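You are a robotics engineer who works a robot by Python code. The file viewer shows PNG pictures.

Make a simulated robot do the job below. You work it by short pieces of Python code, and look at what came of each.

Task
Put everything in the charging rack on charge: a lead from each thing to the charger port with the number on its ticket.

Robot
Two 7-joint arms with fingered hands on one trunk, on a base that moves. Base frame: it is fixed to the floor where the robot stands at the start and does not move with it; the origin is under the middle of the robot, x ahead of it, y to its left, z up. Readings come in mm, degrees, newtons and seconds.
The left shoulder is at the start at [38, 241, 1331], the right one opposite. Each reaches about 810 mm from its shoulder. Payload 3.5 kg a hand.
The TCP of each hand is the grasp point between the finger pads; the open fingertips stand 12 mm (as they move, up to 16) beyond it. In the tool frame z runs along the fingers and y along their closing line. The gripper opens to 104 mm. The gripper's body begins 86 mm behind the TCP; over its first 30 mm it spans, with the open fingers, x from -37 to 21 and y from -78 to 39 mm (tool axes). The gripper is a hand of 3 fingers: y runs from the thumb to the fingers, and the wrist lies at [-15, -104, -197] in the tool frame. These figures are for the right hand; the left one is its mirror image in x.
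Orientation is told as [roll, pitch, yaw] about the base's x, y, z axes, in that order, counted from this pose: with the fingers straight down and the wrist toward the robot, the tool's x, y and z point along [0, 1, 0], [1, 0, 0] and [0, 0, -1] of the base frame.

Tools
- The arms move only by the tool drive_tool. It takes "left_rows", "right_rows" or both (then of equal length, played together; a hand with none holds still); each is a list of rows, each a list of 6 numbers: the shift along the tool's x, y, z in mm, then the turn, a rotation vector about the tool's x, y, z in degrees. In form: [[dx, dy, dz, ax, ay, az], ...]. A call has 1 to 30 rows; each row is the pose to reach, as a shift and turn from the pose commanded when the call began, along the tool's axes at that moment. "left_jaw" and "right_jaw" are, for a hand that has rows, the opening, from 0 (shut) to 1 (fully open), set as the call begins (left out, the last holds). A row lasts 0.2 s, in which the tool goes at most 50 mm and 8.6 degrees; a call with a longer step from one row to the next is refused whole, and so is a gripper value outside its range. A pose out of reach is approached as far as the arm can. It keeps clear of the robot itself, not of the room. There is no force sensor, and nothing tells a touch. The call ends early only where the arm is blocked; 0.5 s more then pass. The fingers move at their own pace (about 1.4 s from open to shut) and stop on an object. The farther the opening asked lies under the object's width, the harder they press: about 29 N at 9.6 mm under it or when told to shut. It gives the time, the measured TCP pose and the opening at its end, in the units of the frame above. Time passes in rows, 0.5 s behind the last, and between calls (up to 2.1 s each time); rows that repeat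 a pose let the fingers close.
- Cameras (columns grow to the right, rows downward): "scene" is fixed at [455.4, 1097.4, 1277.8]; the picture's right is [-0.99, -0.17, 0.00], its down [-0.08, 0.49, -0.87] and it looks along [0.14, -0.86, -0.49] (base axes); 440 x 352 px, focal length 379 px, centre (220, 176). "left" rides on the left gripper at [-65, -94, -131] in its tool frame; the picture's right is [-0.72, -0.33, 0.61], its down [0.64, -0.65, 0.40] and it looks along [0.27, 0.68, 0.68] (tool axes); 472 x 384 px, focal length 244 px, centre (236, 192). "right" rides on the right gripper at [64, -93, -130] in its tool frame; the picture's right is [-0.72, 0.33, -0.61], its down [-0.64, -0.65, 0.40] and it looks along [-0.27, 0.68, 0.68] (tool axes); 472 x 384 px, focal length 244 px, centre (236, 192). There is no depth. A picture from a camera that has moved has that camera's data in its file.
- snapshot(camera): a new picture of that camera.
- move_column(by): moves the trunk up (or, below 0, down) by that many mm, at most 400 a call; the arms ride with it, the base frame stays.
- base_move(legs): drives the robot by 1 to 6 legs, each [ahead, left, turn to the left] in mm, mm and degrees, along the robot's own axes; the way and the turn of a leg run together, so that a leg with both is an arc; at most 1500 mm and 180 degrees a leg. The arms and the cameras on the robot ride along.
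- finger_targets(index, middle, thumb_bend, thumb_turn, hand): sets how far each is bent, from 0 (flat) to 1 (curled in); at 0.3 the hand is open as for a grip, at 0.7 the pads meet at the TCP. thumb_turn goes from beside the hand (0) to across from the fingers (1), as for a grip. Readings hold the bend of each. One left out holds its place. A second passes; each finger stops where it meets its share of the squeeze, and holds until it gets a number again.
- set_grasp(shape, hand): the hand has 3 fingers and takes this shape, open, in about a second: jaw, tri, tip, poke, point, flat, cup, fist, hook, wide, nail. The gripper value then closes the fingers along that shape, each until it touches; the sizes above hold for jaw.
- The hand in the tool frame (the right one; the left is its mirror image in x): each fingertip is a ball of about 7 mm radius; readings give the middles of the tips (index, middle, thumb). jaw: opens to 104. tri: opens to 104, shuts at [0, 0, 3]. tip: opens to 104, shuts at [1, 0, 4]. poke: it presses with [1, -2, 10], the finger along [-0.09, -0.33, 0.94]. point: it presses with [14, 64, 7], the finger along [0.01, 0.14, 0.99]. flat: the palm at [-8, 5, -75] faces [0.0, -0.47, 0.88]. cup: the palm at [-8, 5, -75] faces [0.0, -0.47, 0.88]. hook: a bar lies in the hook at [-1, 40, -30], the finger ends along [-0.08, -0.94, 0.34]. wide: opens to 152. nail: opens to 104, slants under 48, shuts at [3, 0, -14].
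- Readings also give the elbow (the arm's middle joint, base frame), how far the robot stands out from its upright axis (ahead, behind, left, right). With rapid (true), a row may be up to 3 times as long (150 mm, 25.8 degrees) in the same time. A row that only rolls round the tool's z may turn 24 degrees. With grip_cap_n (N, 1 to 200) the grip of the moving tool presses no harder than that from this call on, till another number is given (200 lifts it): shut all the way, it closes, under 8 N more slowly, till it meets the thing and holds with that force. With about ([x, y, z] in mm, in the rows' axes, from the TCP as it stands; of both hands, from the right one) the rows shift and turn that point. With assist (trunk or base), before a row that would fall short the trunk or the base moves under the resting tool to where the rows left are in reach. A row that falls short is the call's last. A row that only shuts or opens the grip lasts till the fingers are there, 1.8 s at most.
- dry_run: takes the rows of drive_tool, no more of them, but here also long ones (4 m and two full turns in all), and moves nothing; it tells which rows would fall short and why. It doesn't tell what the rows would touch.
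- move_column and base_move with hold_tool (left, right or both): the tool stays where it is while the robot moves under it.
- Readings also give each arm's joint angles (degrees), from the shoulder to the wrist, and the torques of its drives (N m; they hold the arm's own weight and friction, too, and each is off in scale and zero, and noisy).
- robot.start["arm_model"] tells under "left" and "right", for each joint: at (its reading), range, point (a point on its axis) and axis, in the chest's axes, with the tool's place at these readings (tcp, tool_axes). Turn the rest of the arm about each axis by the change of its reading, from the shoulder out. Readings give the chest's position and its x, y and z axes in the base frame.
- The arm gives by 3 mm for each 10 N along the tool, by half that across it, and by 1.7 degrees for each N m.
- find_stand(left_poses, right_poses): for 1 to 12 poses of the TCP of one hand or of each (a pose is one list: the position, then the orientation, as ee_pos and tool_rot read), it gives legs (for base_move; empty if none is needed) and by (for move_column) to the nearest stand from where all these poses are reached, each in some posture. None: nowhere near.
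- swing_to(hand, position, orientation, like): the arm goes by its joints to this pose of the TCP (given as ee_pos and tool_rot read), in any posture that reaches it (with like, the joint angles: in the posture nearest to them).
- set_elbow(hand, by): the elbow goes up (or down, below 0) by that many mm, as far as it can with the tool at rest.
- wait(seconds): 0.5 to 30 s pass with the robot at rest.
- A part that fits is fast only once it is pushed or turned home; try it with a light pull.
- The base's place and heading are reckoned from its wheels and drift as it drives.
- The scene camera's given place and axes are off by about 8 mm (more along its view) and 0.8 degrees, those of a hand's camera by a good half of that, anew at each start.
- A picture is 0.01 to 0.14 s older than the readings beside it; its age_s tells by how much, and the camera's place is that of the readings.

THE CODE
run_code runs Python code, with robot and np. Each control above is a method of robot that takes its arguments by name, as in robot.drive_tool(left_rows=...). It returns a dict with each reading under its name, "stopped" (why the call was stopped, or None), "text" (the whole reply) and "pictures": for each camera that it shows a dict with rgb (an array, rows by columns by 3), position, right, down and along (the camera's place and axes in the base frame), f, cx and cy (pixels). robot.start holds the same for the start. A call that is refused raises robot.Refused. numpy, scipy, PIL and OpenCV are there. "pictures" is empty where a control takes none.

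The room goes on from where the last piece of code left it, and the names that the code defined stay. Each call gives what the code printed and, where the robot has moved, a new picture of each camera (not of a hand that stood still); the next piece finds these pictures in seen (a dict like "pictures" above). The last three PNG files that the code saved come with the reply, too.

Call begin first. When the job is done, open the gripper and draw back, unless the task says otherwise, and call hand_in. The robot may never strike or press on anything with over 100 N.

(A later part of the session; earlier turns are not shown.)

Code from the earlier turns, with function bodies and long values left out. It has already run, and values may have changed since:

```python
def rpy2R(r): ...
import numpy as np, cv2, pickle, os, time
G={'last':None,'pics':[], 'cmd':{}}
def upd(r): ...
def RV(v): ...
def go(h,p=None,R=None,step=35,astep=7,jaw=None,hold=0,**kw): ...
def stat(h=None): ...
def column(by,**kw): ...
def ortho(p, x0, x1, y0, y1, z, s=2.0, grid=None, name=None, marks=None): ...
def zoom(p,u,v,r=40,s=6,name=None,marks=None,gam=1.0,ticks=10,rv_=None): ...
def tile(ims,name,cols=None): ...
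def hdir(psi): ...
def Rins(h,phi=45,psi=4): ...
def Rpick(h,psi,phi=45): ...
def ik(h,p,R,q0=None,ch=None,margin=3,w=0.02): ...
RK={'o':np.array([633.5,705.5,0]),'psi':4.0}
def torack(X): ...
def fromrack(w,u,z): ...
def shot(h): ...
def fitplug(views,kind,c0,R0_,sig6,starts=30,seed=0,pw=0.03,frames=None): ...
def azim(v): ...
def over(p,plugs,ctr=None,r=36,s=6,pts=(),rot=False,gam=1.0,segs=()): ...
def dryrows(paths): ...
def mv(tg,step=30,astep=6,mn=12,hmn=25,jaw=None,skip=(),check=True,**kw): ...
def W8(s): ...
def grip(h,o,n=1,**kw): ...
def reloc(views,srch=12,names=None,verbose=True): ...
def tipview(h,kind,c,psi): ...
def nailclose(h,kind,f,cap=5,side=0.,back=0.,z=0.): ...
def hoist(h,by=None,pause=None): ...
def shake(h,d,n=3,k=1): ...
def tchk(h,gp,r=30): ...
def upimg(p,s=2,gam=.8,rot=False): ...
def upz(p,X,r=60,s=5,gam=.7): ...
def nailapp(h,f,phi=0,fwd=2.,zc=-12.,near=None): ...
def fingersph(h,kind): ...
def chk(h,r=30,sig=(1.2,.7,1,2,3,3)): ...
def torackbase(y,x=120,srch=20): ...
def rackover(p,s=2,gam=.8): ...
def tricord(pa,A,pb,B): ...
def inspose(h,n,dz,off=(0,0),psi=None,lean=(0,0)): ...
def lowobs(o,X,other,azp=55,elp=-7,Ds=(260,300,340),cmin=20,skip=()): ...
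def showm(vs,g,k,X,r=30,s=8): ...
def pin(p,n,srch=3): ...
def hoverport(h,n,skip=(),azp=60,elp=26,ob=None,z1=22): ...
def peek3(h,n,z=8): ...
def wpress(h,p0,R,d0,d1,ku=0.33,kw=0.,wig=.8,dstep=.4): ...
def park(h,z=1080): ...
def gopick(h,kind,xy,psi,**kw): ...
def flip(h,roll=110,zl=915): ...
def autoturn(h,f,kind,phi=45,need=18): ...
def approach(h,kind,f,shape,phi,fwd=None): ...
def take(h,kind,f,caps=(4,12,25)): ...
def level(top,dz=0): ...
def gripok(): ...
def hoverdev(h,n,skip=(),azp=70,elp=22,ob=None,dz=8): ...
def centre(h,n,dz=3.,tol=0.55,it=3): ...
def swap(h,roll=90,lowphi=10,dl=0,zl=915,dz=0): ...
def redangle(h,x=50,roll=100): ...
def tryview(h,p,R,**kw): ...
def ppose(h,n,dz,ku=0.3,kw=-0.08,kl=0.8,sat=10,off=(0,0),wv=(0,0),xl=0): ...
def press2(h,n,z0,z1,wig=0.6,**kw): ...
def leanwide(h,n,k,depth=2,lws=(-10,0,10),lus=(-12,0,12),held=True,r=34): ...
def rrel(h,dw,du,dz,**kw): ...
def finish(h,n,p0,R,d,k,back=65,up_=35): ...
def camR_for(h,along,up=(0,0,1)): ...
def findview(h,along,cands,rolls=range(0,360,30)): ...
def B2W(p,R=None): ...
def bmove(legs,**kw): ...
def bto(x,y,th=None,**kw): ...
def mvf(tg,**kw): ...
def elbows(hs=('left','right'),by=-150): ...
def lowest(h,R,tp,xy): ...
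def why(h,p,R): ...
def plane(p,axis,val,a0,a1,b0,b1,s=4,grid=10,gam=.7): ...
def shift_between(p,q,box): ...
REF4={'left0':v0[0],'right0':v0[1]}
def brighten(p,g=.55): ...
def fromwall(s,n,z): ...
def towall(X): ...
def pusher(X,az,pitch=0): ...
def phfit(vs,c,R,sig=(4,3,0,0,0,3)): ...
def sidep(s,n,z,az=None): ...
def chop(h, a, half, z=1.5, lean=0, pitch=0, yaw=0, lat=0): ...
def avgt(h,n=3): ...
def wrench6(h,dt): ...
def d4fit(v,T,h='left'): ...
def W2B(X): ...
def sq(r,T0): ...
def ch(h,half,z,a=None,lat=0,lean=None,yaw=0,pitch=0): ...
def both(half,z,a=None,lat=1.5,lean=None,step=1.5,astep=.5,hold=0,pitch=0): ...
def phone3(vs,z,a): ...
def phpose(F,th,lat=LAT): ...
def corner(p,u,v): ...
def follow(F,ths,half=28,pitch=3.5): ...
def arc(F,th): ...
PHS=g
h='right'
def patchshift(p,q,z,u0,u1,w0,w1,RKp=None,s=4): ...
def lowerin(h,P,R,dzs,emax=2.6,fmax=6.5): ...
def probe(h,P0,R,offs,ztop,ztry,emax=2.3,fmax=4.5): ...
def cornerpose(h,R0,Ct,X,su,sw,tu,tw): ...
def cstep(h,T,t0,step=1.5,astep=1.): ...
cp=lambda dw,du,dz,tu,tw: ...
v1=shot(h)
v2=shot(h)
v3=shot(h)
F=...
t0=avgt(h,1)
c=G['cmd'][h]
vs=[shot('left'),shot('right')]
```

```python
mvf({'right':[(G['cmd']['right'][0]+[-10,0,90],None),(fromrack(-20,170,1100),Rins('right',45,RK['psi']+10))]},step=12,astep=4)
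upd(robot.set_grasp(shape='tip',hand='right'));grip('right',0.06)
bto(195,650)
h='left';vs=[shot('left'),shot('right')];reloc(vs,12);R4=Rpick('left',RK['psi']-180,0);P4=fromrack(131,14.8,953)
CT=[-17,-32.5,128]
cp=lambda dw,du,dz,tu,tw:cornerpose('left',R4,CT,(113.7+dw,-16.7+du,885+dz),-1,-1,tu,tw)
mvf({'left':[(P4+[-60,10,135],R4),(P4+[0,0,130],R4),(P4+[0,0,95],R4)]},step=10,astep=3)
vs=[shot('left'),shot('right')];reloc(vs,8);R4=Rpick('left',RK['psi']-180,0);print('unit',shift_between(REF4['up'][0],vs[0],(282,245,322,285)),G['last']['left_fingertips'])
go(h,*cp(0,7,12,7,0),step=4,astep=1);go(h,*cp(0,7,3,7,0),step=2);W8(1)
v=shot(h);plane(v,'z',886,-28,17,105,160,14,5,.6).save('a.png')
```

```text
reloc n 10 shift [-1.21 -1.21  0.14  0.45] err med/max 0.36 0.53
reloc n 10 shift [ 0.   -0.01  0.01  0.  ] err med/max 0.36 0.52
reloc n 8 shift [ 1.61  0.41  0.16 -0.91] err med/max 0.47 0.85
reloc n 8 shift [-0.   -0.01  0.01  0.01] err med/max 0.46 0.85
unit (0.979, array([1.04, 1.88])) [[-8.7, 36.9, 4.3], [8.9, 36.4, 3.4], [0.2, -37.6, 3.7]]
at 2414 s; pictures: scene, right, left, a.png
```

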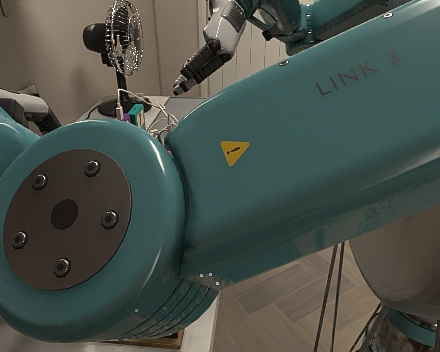

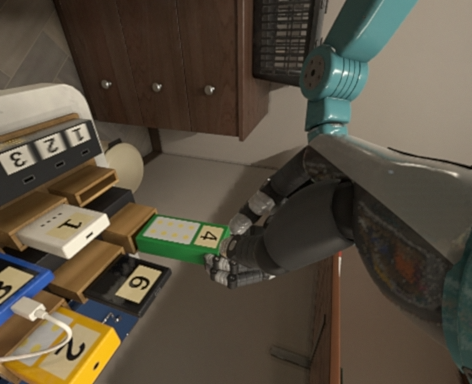

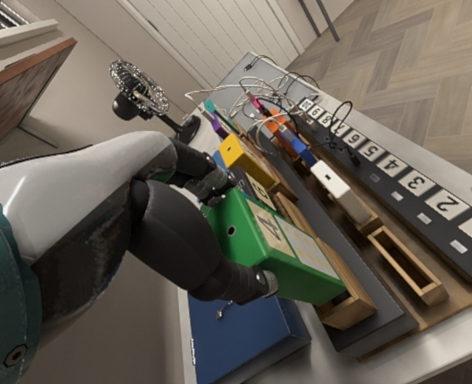

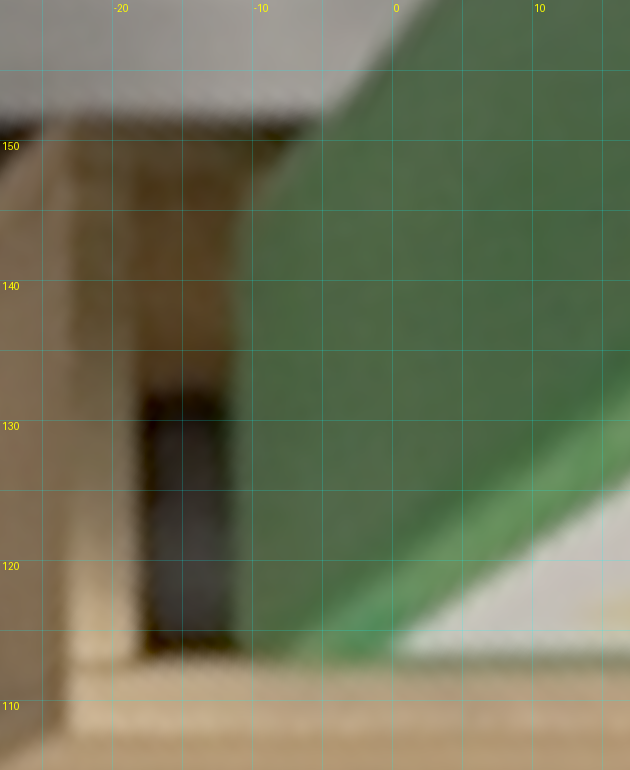

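```python
G['contact'][h]=True
go(h,*cp(5.3,6,4,7,3),step=2,astep=1);t0=avgt(h,2)
seq=[(5.3,6,-1.0,7,3),(0.9,6,-1.2,7,3),(0.6,6,-4.5,7,1.5),(1.2,-1.0,-4.5,7,1),(1.4,-1.2,-4.8,2,.5),(1.6,-.8,-9,1.2,-.6),(1.6,-.3,-20,1,-.6),(1.6,0,-35,1,-.6),(1.6,0,-48,1,-.6),(1.4,0,-55,1,-.6),(1.2,0,-58.5,1,-.6),(1,0,-60,1,-.6),(1,0,-61.5,1,-.6),(1,0,-63,1,-.6)]
for s_ in seq:
    e,F=cstep(h,cp(*s_),t0,step=1.5 if s_[2]>-10 else 3,astep=.8)
    if F>3.8 or e>3: print('stop',s_);break
print(torack(G['cmd'][h][0]))
vs=[shot('left'),shot('right')];tile([upz(vs[1],fromrack(131,15,930),55,7),zoom(vs[0],280,245,80,5)],'a.png')
```

```text
e [-1.4 -0.5 -0.6] F [ 1.  -0.3  1.5] [[-8.7, 36.9, 4.3], [8.9, 36.4, 3.4], [-2.2, -37.9, 3.7]]
e [-1.  -0.7  0.8] F [1.5 2.2 2.3] [[-8.7, 36.9, 4.3], [8.9, 36.4, 3.4], [0.0, -37.9, 3.5]]
e [-1.2  0.5  3.7] F [1.2 0.7 7.1] [[-8.7, 36.9, 4.3], [8.9, 36.4, 3.4], [1.0, -38.2, 3.4]]
stop (0.6, 6, -4.5, 7, 1.5)
[ 127.94    5.91 1011.9 ]
at 2419 s; pictures: scene, left, a.png
```

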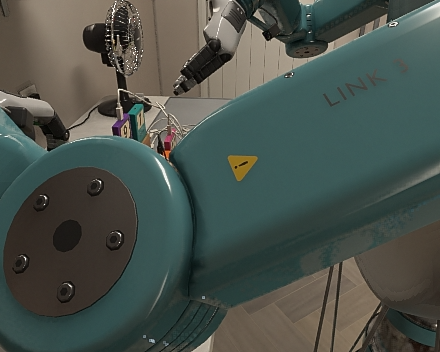

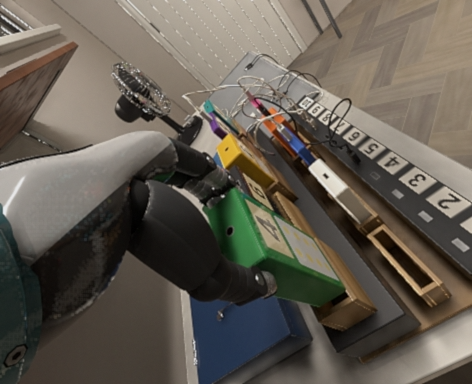

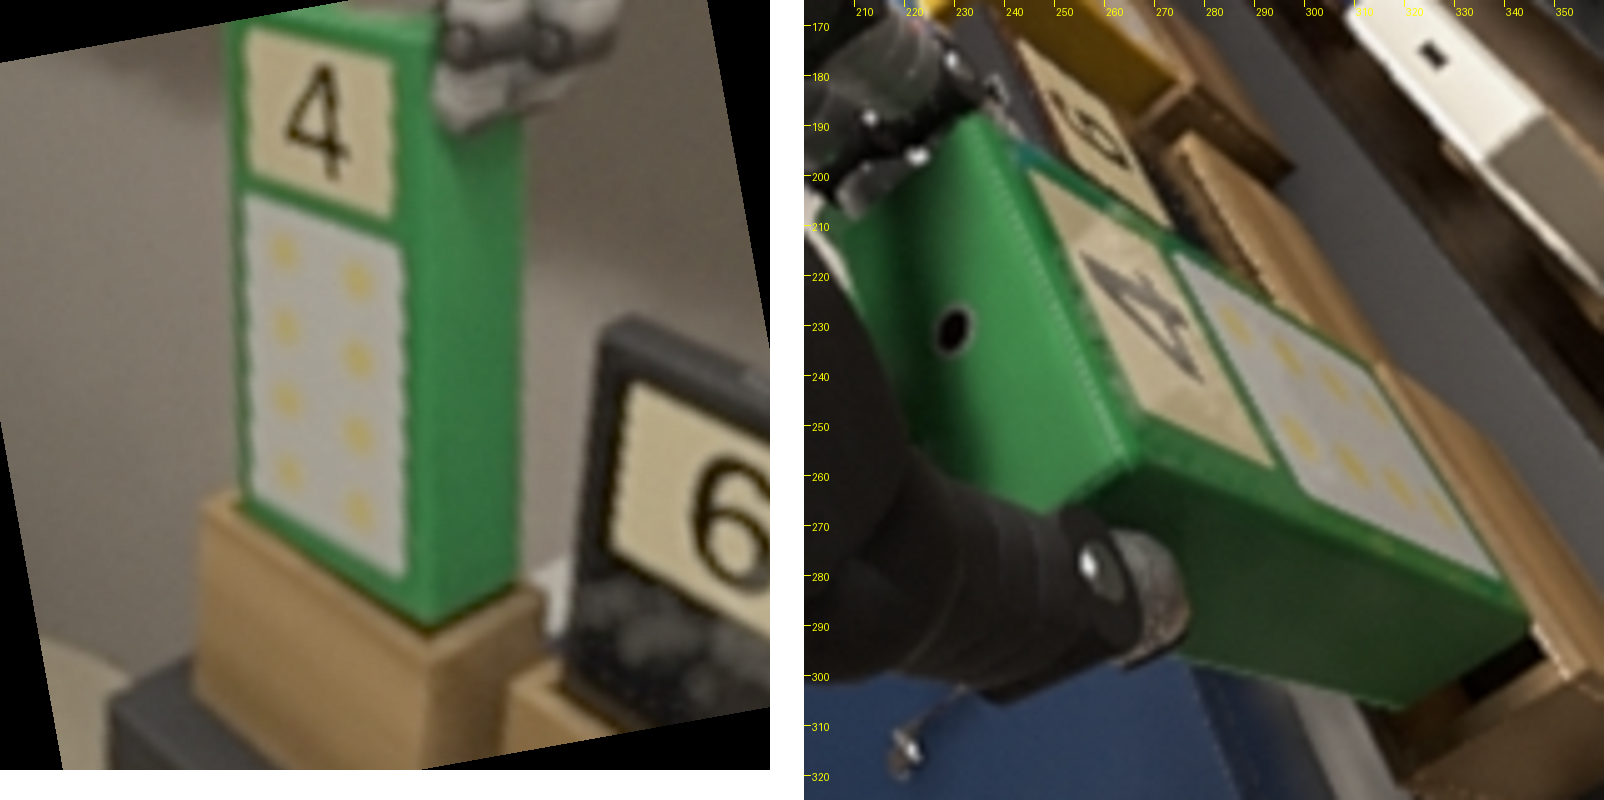

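```python
ims=[plane(vs[0],'z',885,-28,17,105,160,10,5,.5)]
go(h,*cp(0.6,6,3,7,1.5),step=2)
for s_ in ((1.6,6,2,7,0),(5.3,6,1,7,3)):
    go(h,*cp(*s_),step=2,astep=1);W8(.5);ims.append(plane(shot(h),'z',885,-28,17,105,160,10,5,.5))
tile(ims,'a.png');print(G['last']['left_fingertips'])
```

```text
[[-8.7, 36.9, 4.3], [8.9, 36.4, 3.4], [-0.3, -38.3, 3.2]]
at 2423 s; pictures: scene, a.png
```

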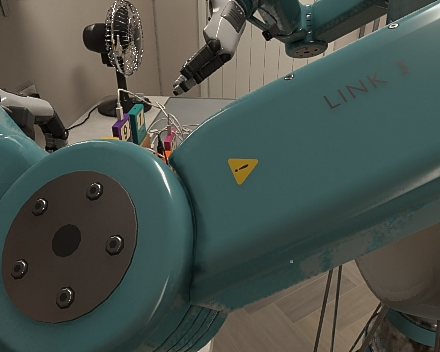

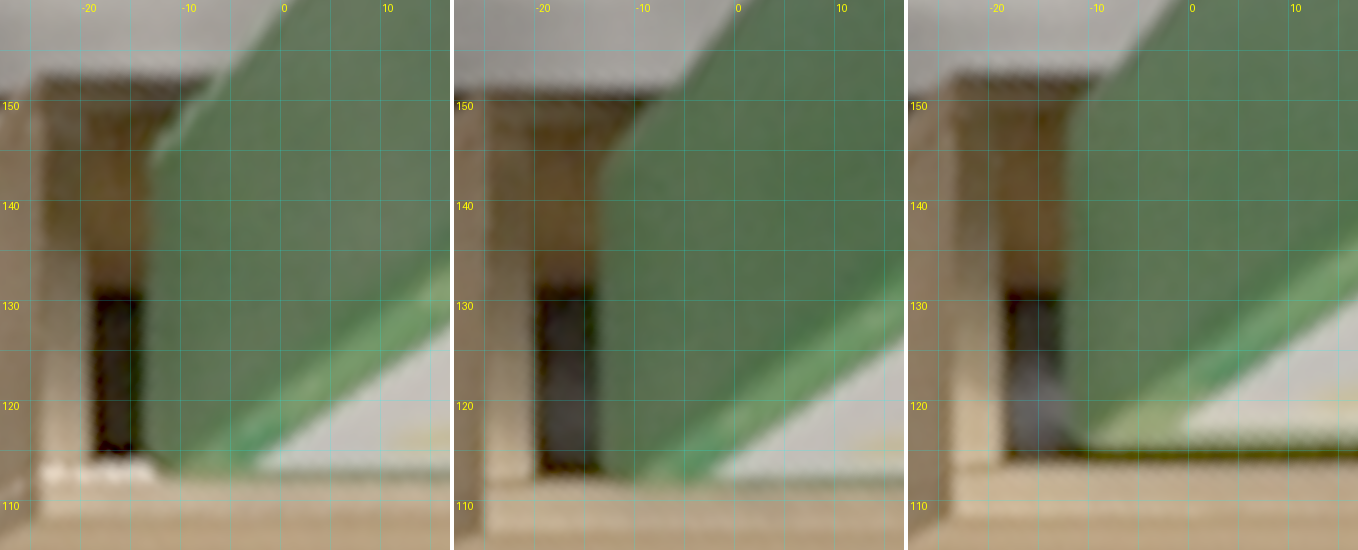

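```python
go(h,*cp(5.8,6,3,7,4),step=2,astep=1);t0=avgt(h,2);ims=[]
seq=[(6,6,-2.2,7,4),(3,6,-2.4,7,4),(1.6,6,-3,7,3),(1.4,6,-5.2,7,1.5),(1.8,-1.0,-5.2,7,1),(2,-1.2,-5.4,2,.5),(2,-.8,-9,1.2,-.6),(2,-.3,-20,1,-.6),(2,0,-35,1,-.6),(1.8,0,-48,1,-.6),(1.5,0,-55,1,-.6),(1.2,0,-58.5,1,-.6),(1,0,-60,1,-.6),(1,0,-61.5,1,-.6),(1,0,-63,1,-.6)]
for i,s_ in enumerate(seq):
    e,F=cstep(h,cp(*s_),t0,step=1.5 if s_[2]>-10 else 3,astep=.8)
    if i<4: ims.append(plane(shot(h),'z',885,-28,17,105,160,8,5,.5))
    if F>(5 if i<3 else 3.8) or e>3: print('stop',s_);break
print(torack(G['cmd'][h][0]));tile(ims,'b.png')
vs=[shot('left'),shot('right')];tile([upz(vs[1],fromrack(131,15,930),55,7),zoom(vs[0],280,245,80,5)],'a.png')
```

```text
e [-0.9 -0.4  1.5] F [-0.1 -0.2  2.1] [[-8.7, 36.9, 4.3], [8.9, 36.4, 3.4], [-0.3, -38.3, 3.2]]
e [-1.2  0.1  0.9] F [0.8 0.7 2.2] [[-8.7, 36.9, 4.3], [8.9, 36.4, 3.4], [-0.3, -38.3, 3.2]]
e [-1.7  0.2  1.6] F [-0.1  0.1  2.6] [[-8.7, 36.9, 4.3], [8.9, 36.4, 3.4], [-0.3, -38.3, 3.2]]
e [-0.9  0.7  3.7] F [-0.9 -0.4  7.2] [[-8.7, 36.9, 4.3], [8.9, 36.4, 3.4], [-0.3, -38.3, 3.2]]
stop (1.4, 6, -5.2, 7, 1.5)
[ 128.74    5.91 1011.2 ]
at 2428 s; pictures: scene, b.png, a.png
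```

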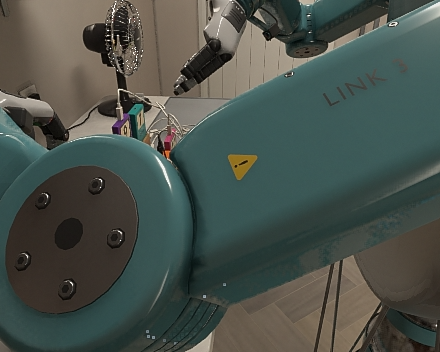

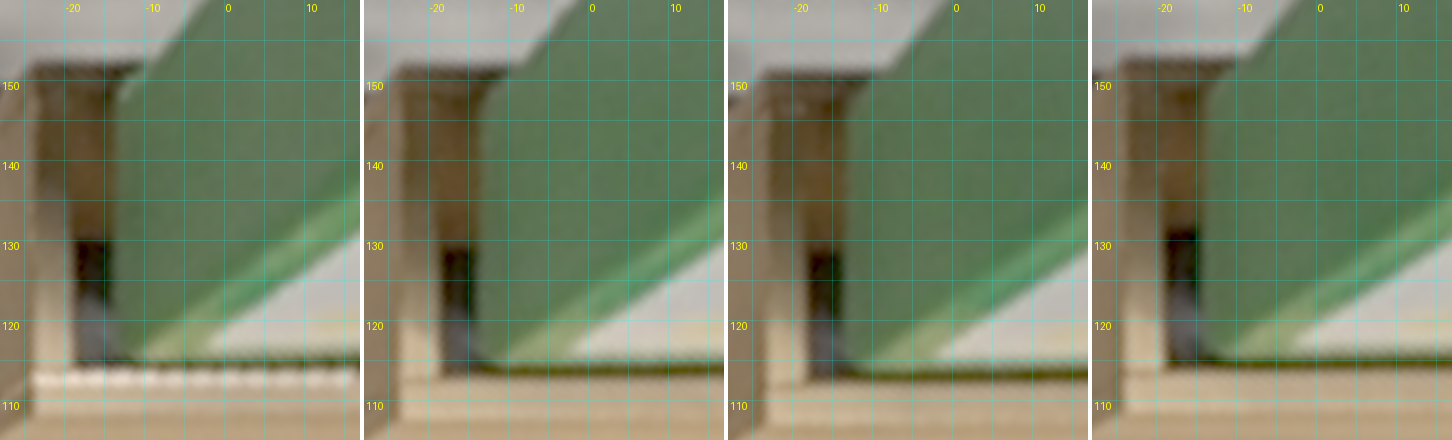

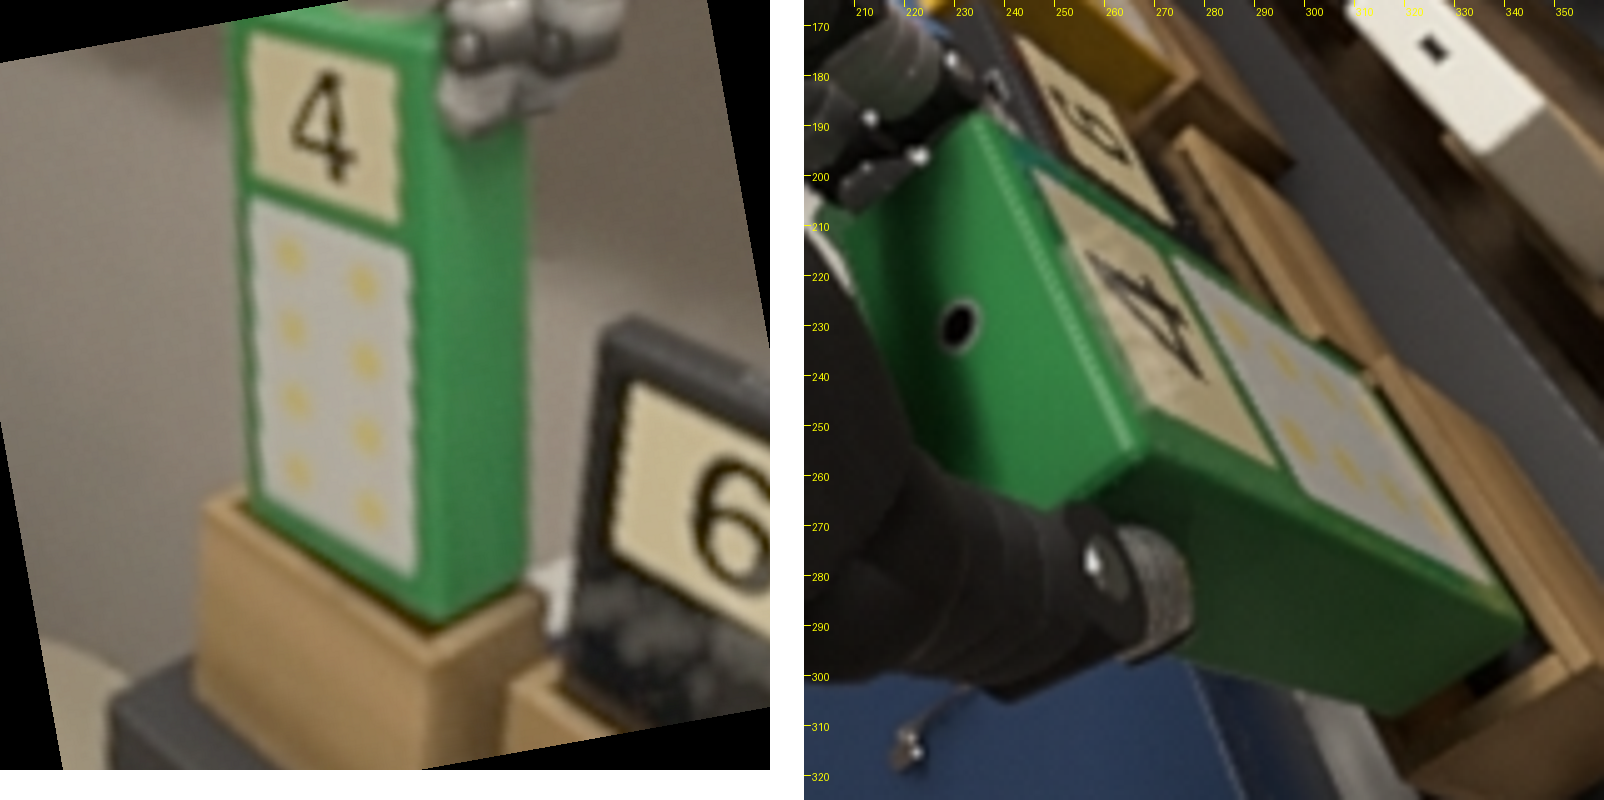

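```python
ims=[]
seq=[(2.0,6,-2.6,7,5.5),(0.5,6,-2.2,7,6),(0.5,6,-3.6,7,5),(0.8,6,-5.4,7,2.5)]
for i,s_ in enumerate(seq):
    e,F=cstep(h,cp(*s_),t0,step=1.5,astep=1.2)
    ims.append(plane(shot(h),'z',885,-28,17,105,160,8,5,.5))
    if F>5 or e>3: print('stop',s_);break
tile(ims,'b.png')
```

```text
e [ 0.1 -0.9  0.1] F [ 0.1 -0.1  0.2] [[-8.7, 36.9, 4.3], [8.9, 36.4, 3.4], [-0.3, -38.3, 3.2]]
e [ 0.1  0.2 -1.2] F [ 0.2 -0.2  0.2] [[-8.7, 36.9, 4.3], [8.9, 36.4, 3.4], [-0.3, -38.3, 3.2]]
e [-0.4 -0.7 -0.8] F [ 0.3 -0.1  0.3] [[-8.7, 36.9, 4.3], [8.9, 36.4, 3.4], [-0.3, -38.3, 3.2]]
e [0.4 0.7 0.4] F [ 0.3  0.  -0.1] [[-8.7, 36.9, 4.3], [8.9, 36.4, 3.4], [-0.3, -38.3, 3.2]]
at 2433 s; pictures: scene, left, b.png
```

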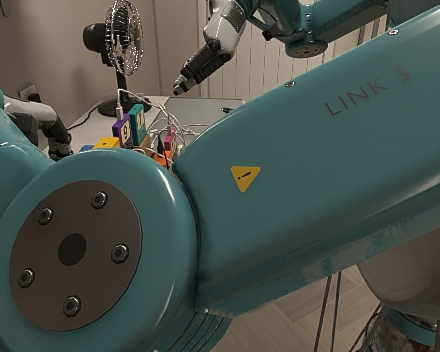

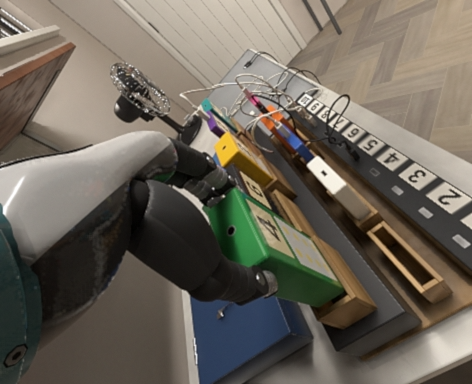

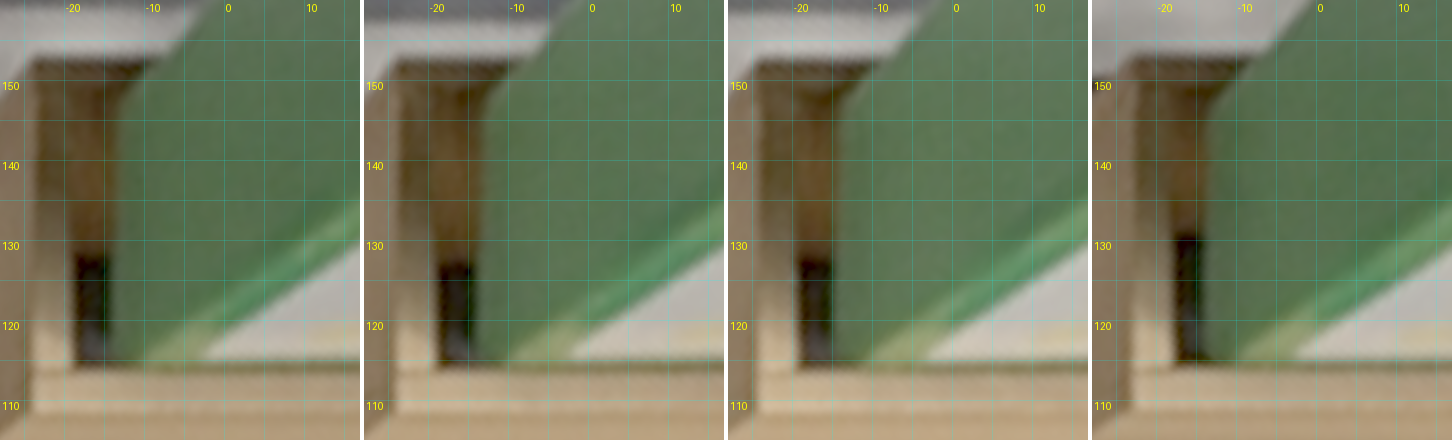

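```python
seq=[(1.2,-.6,-5.4,7,1),(1.4,-.8,-5.6,2,.5),(1.5,-.5,-9,1.2,0),(1.5,-.3,-20,1,-.3),(1.5,0,-35,1,-.3),(1.3,0,-48,1,-.3),(1,0,-55,1,-.3),(1,0,-58.5,1,-.3),(1,0,-60,1,-.3),(1,0,-61.5,1,-.3),(1,0,-63,1,-.3)]
for i,s_ in enumerate(seq):
    e,F=cstep(h,cp(*s_),t0,step=1.5 if s_[2]>-10 else 3,astep=.8)
    if F>3.8 or e>3: print('stop',s_);break
print(torack(G['cmd'][h][0]))
if s_[2]<-58:
    rrel(h,0,0,.8,step=1);grip(h,68/104,grip_cap_n=200);W8(.5);rrel(h,0,-.8,0,step=1);c=G['cmd'][h];t0=avgt(h,1)
    for dz in (8,18,30,80): cstep(h,(c[0]+[0,0,dz],c[1]),t0,step=4)
    G['contact'][h]=False
vs=[shot('left'),shot('right')];tile([upz(vs[1],fromrack(131,15,930),55,7),plane(vs[0],'z',965,-50,110,80,180,5,10)],'a.png')
```

```text
e [-0.3  0.4 -0.3] F [0.6 1.3 0.4] [[-8.7, 36.9, 4.3], [8.9, 36.4, 3.4], [-0.3, -38.3, 3.2]]
e [-1.2  0.1 -1. ] F [-0.2  0.9 -0.3] [[-8.7, 36.9, 4.3], [8.9, 36.4, 3.4], [-0.3, -38.3, 3.2]]
e [-0.3 -0.3  0. ] F [0.6 0.6 0.6] [[-8.7, 36.9, 4.3], [8.9, 36.4, 3.4], [-0.3, -38.3, 3.2]]
e [ 0.   0.  -0.2] F [0.3 0.2 0.2] [[-8.7, 36.9, 4.3], [8.9, 36.4, 3.4], [-0.3, -38.3, 3.2]]
e [-0.7 -1.2 -1.5] F [ 0.4 -0.1  0.4] [[-8.7, 36.9, 4.3], [8.9, 36.4, 3.4], [-0.3, -38.3, 3.2]]
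e [-0.3 -0.2 -0.8] F [ 0.4 -0.4  0.4] [[-8.7, 36.9, 4.3], [8.9, 36.4, 3.4], [-0.3, -38.3, 3.2]]
e [-1.  -0.4 -0.6] F [1.  0.2 0.1] [[-8.7, 36.9, 4.3], [8.9, 36.4, 3.4], [-0.3, -38.3, 3.2]]
e [-1.   0.4  0.1] F [ 0.8 -0.2  0. ] [[-8.7, 36.9, 4.3], [8.9, 36.4, 3.4], [-0.3, -38.3, 3.2]]
e [ 0.2  0.2 -0.1] F [1.6 1.8 0.9] [[-8.7, 36.9, 4.3], [8.9, 36.4, 3.4], [-0.3, -38.3, 3.2]]
e [0.1 0.5 1.1] F [-0.2 -0.1  3.7] [[-8.7, 36.9, 4.3], [8.9, 36.4, 3.4], [-0.3, -38.3, 3.2]]
e [-1.   0.9  2.1] F [-0.7 -1.   8.1] [[-8.7, 36.9, 4.3], [8.9, 36.4, 3.4], [-0.3, -38.3, 3.2]]
stop (1, 0, -63, 1, -0.3)
[132.37  13.56 950.46]
e [0.1 0.8 0.1] F [-0.4  2.1 -0.8] [[-9.0, 41.1, 4.4], [8.9, 43.7, 4.3], [0.1, -41.8, 3.3]]
e [-0.2 -0.8 -1.3] F [-0.6  1.8 -1.3] [[-9.0, 41.1, 4.4], [8.1, 42.3, 4.1], [0.1, -41.8, 3.3]]
e [-1.6 -0.5 -1.4] F [-1.2  2.4 -1.2] [[-9.0, 41.1, 4.4], [8.3, 40.8, 3.9], [0.1, -41.8, 3.3]]
e [-0.4 -0.4 -1. ] F [-2.   1.4 -0.8] [[-9.0, 41.1, 4.4], [8.3, 40.8, 3.9], [0.1, -41.8, 3.3]]
at 2453 s; pictures: scene, left, a.png
```

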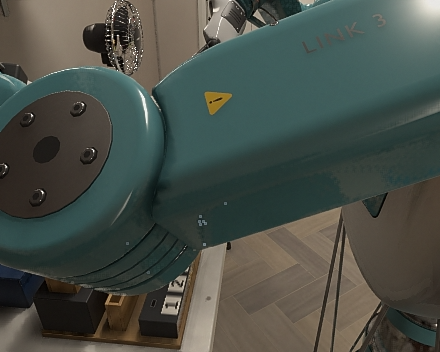

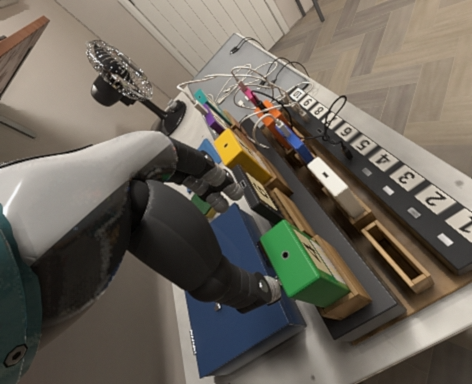

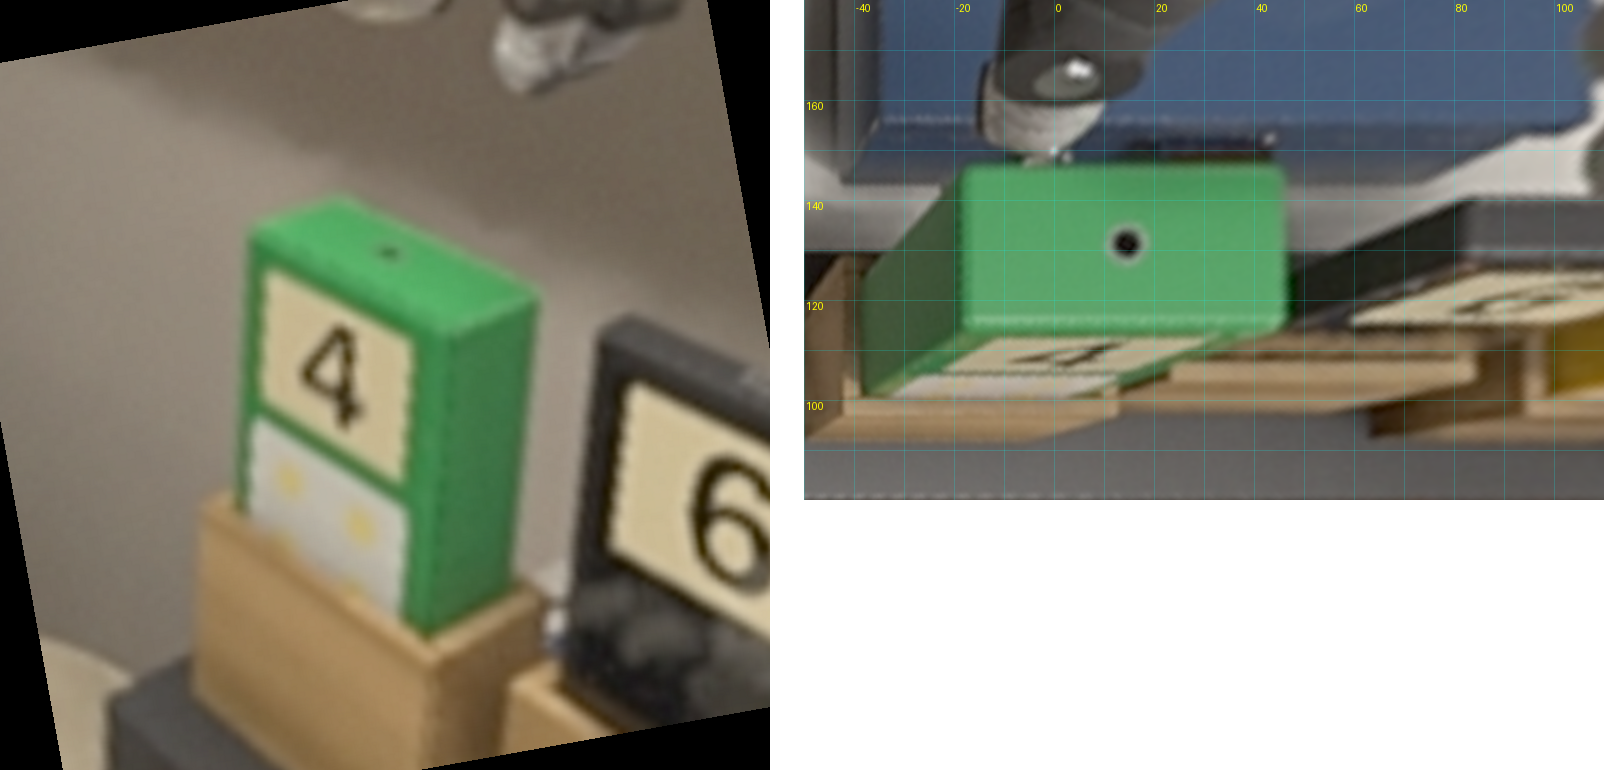

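```python
open('/workdir/notes.txt','a').write('d4 returned (t=2453). next: pinch standing phone at (148,1268) left tip across width, base (260,915,80).\n')
mvf({'left':[(G['cmd']['left'][0]+[-60,0,60],None),(B2W([450,170,1090]),rpy2R([0,0,-40]))]},step=14,astep=4)
upd(robot.set_grasp(shape='tip',hand='left'));grip('left',0.75);print(G['last']['left_fingertips'],G['last']['left_opening'],G['last']['left_bend'])
bto(150,300)
mv({'left':(np.array([640,260,1130.]),rpy2R([0,0,-75]))},step=14,astep=4)
v=shot('left');ortho(v,560,1100,-400,300,748,1.5,50,'a.png')
```

```text
[[-0.6, 41.5, 3.6], [8.9, -3.7, -47.6], [-0.7, -46.0, 4.2]] 78.6 [0.42, 0.93, 0.39, 0.99]
at 2466 s; pictures: scene, right, left, a.png
```

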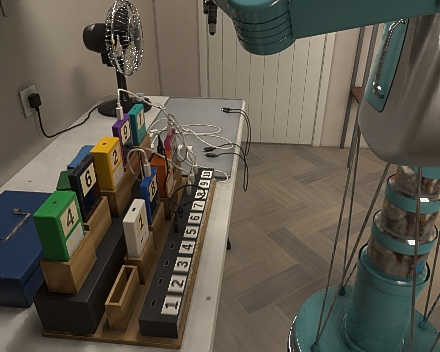

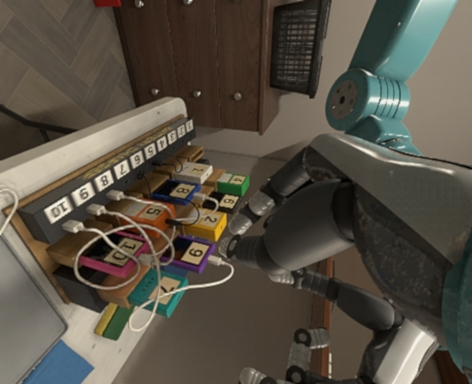

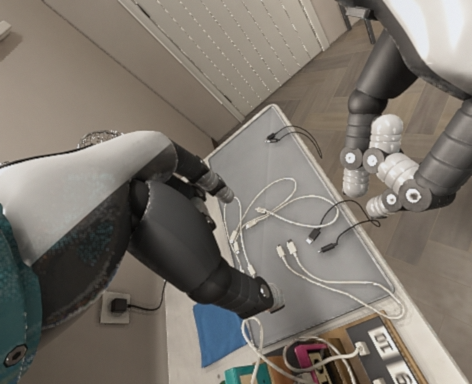

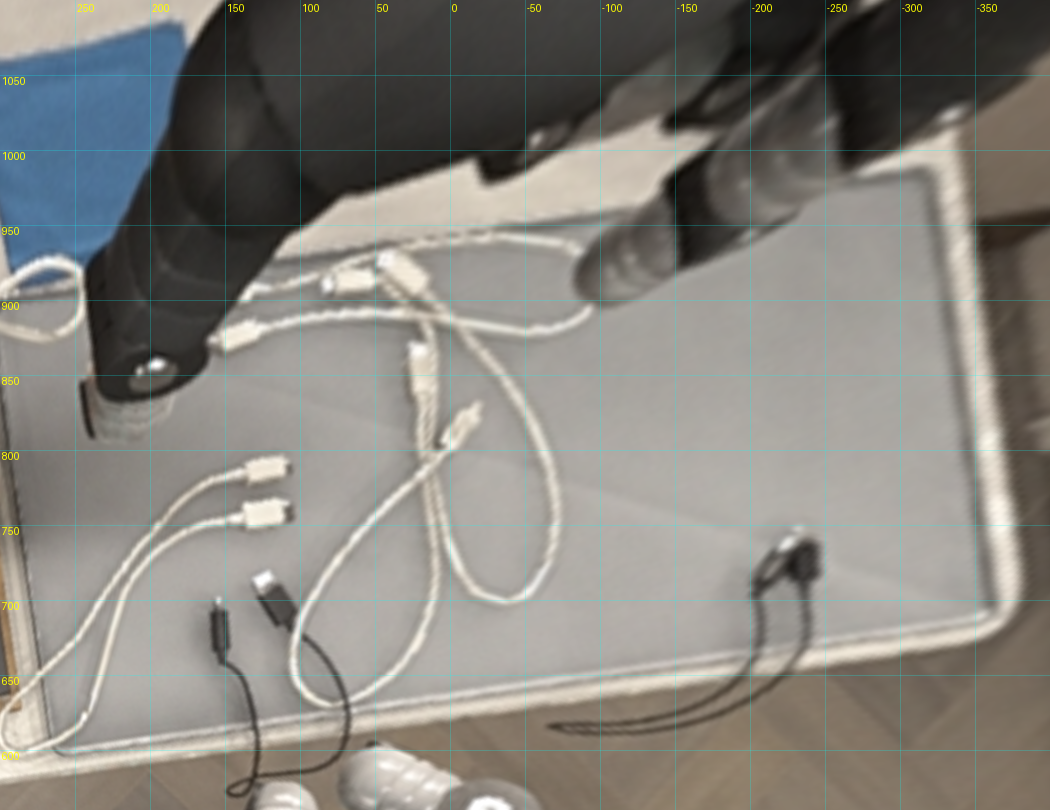

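```python
mv({'left':B2W([430,170,1050],rpy2R([0,0,-35]))},step=16,astep=5)
bto(80,400);mvf({'left':B2W([350,170,910],rpy2R([0,0,-35])),'right':[B2W([430,-170,1050],rpy2R([0,0,35])),B2W([350,-170,910],rpy2R([0,0,35]))]},step=16,astep=5);elbows()
bto(110,820,90)
mvf({'left':[B2W([320,170,780],rpy2R([0,0,-50])),B2W([290,170,620],rpy2R([0,0,-70]))],'right':[B2W([320,-170,780],rpy2R([0,0,45])),B2W([290,-130,620],rpy2R([0,0,60]))]},step=16,astep=5);elbows()
bto(290,950);stat()
a=shot('left');b=shot('right');tile([upz(p,PHS[0],50,7) for p in (a,b)],'a.png')
```

```text
out [402.0, 240.0, 377.0, 374.0] [103.3, 718.8, 986.2] [127.4, 82.8, 980.7]
out [334.0, 240.0, 365.0, 331.0] [-194.6, 865.8, 978.2] [382.9, 848.2, 972.6]
left [ 120.3 1242.8  621.6] [-0.1  0.  19.9] open 74.3 err [0. 0. 0.] [0. 0. 0.] q [ -2.  14. -14.  70.  56. -50. -85.]
right [ 420.5 1242.7  619.7] [  0.1   0.1 149.5] open 6.9 err [0. 0. 0.] [0. 0. 0.] q [ -5.   7. -13.  72.  47. -43. -74.]
base [285.5, 953.1, 90.0] chest [287.6, 978.2, 1275.7] [0.0053, 0.9969, -0.0784] out [334.0, 240.0, 365.0, 332.0] t 2495.2
at 2495 s; pictures: scene, right, left, a.png
```

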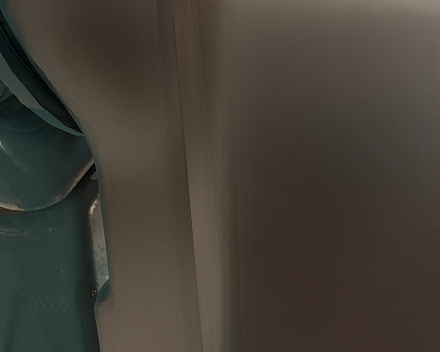

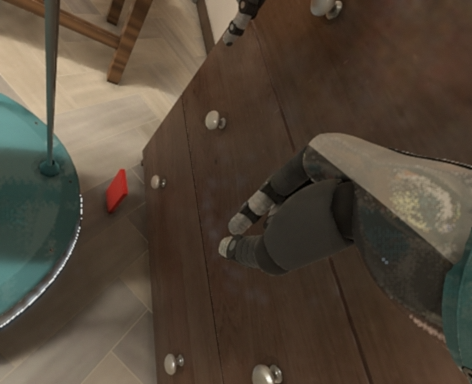

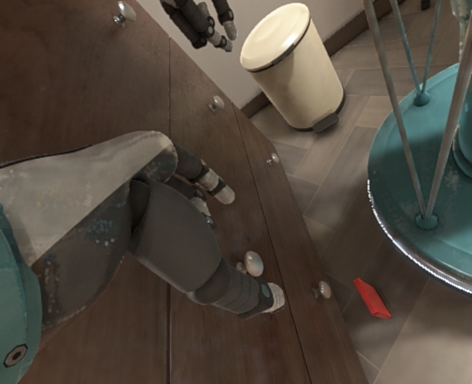

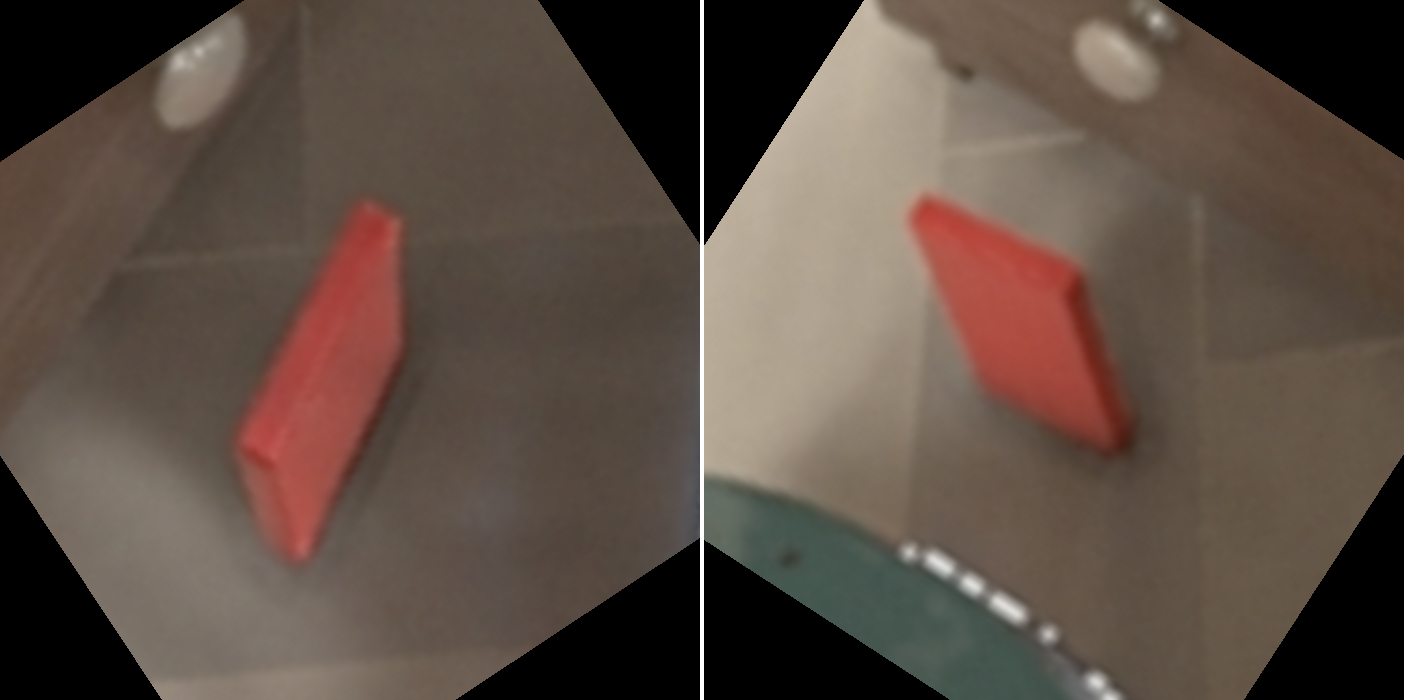

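```python
for by in (-125,-120,-125):
    column(by);l=G['last'];print(l['chest position'],l['stands out'],l['left_elbow'],l['right_elbow'],l['left_ee_pos'],l['right_ee_pos'])
    if l['left_elbow'][0]<-130 or l['right_elbow'][1]<925: elbows()
a=shot('left');b=shot('right')
g=fitplug([a,b],'PH',PHS[0],PHS[1],(1,8,8,3,0,0),24,pw=0.01);print(g[0],azim(g[1][:,2]),g[2],W2B(g[0]));PHS=g
tile([over(p,[('PH',g[0],g[1])],r=60,s=6,gam=.55,rot=True) for p in (a,b)],'a.png')
def pinchpose(g,depth=14,lean=6):
    az=azim(g[1][:,2]);R=RV(-lean*hdir(az+90))@rpy2R([0,0,az-90]);X=np.array([g[0][0],g[0][1],148-depth]);return X-R@np.array([-.7,-1,4.]),R
for lean in (0,4,8):
    p,R=pinchpose(g,14,lean);print(lean,p,towall(p+R@np.array([15,-104,-197.])).round(),dryrows({'left':[(p+[0,0,50],R),(p,R)]}),ik('left',p,R)[0].round())
```

```text
[287.9, 1012.5, 1152.7] [334.0, 240.0, 421.0, 410.0] [-58.7, 1016.6, 867.9] [624.3, 1006.3, 863.2] [121.7, 1242.0, 498.6] [421.7, 1242.4, 495.7]
[287.7, 1059.9, 1030.9] [334.0, 240.0, 461.0, 451.0] [-98.0, 1048.4, 763.4] [662.9, 1045.4, 755.9] [121.1, 1242.9, 377.2] [421.0, 1242.8, 374.1]
[288.5, 1120.5, 906.3] [351.0, 240.0, 495.0, 466.0] [-130.1, 1100.1, 654.9] [675.3, 1074.9, 638.7] [120.9, 1242.8, 252.9] [421.2, 1241.2, 250.3]
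out [351.0, 240.0, 345.0, 425.0] [-1.2, 1006.1, 630.3] [639.7, 1034.6, 633.7]
[ 134.51 1266.3    73.41] 101.7643448277644 2.74 [312.9  151.49  73.41]
0 [ 135.35 1267.19  138.  ] [ 33. -96. 335.] None [  26.    4.   -8.   31.   74.  -40. -134.]
4 [ 135.4  1266.91  138.04] [  34. -110.  336.] None [  23.    4.   -8.   34.   77.  -37. -139.]
8 [ 135.46 1266.63  138.06] [  35. -124.  335.] None [  20.    4.   -8.   36.   82.  -35. -145.]
at 2504 s; pictures: scene, right, left, a.png
```

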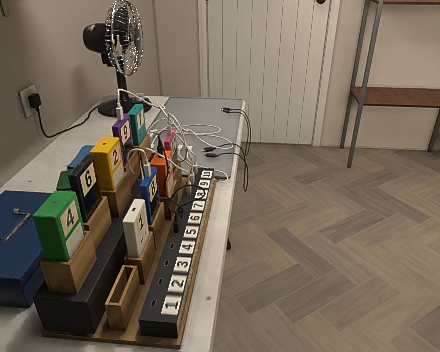

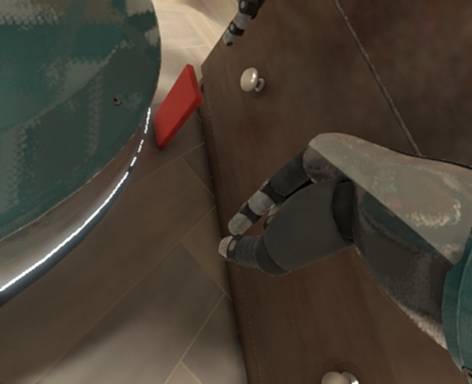

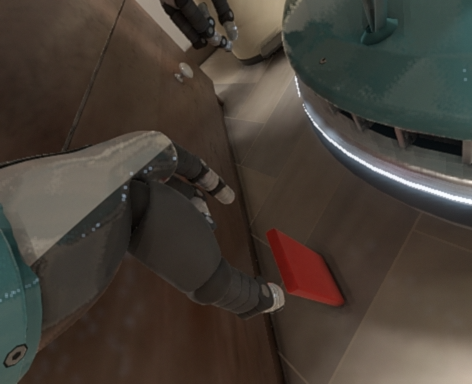

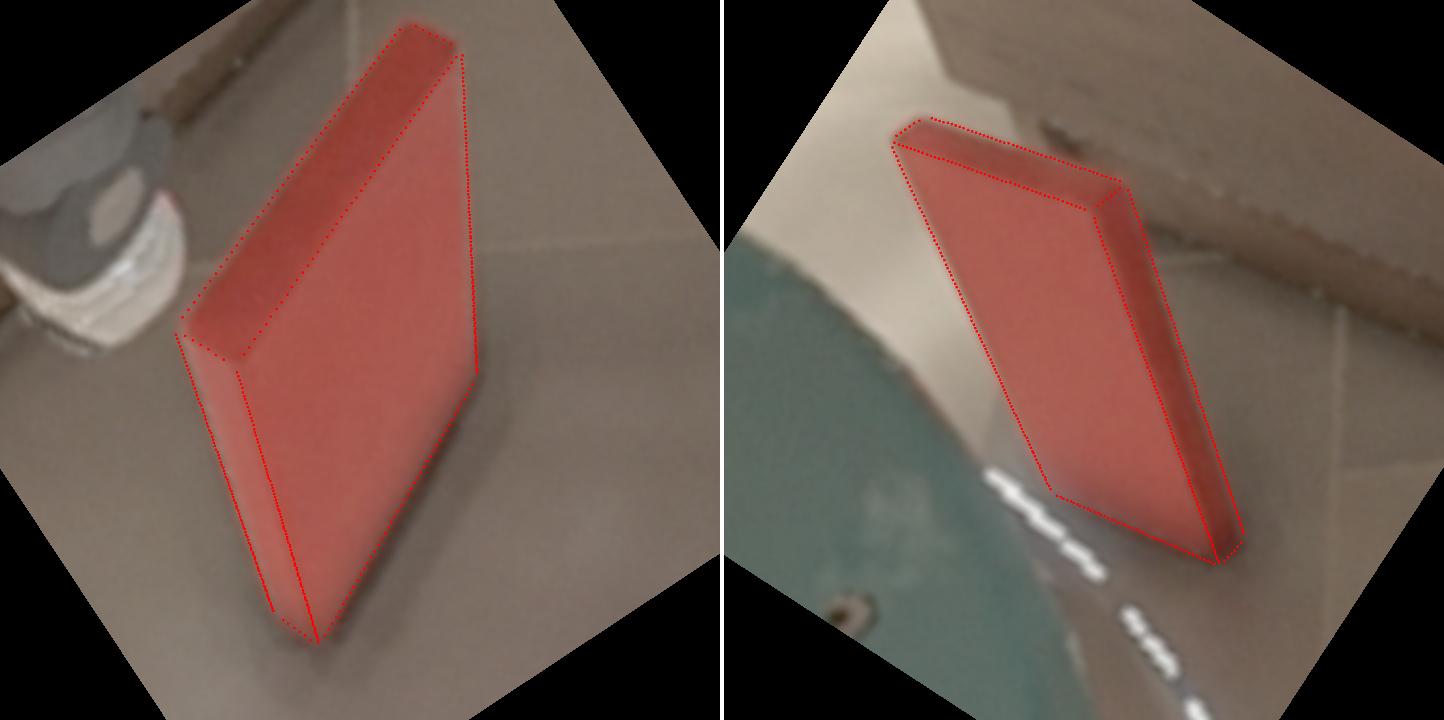

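```python
h='left';p,R=pinchpose(PHS,20,3)
mvf({h:[(p+[0,0,90],R),(p+[0,0,42],R)]},step=8,astep=2,jaw={h:0.9},grip_cap_n=200);W8(1)
a=shot('left');b=shot('right');g=fitplug([a],'PH',PHS[0],PHS[1],(.7,2,2,1.5,0,0),16,pw=0.01);print(g[0],azim(g[1][:,2]),g[2],G['last']['left_fingertips'],G['last']['left_elbow'])
p,R=pinchpose(g,20,3);go(h,p+[0,0,36],R,step=2,astep=.5);go(h,p,R,step=4);W8(.5)
a=shot('left');b=shot('right');g2=fitplug([a],'PH',g[0],g[1],(.7,2,2,1.5,0,0),16,pw=0.01);T=a['T'];print('in tool: top',(T[1].T@(g2[0]-54*g2[1][:,0]-T[0])).round(1),(T[1].T@g2[1][:,1]).round(3),g2[2],G['last']['left_fingertips'])
tile([over(a,[('PH',g2[0],g2[1])],ctr=g2[0]+[0,0,40],r=70,s=5,gam=.55),over(b,[],ctr=g2[0]+[0,0,50],r=40,s=9,gam=.55,rot=True)],'a.png')
```

```text
[ 135.43 1267.22   73.41] 102.76126130218415 2.61 [[-0.1, 53.5, 3.7], [8.2, -3.9, -47.0], [-0.5, -54.7, 2.6]] [-2.2, 1094.9, 602.3]
in tool: top [-0.1 -1.1  4.6] [-0.   -1.    0.01] 2.33 [[-0.1, 53.5, 3.7], [8.2, -3.9, -47.0], [-0.5, -54.7, 2.6]]
at 2512 s; pictures: scene, left, a.png
```

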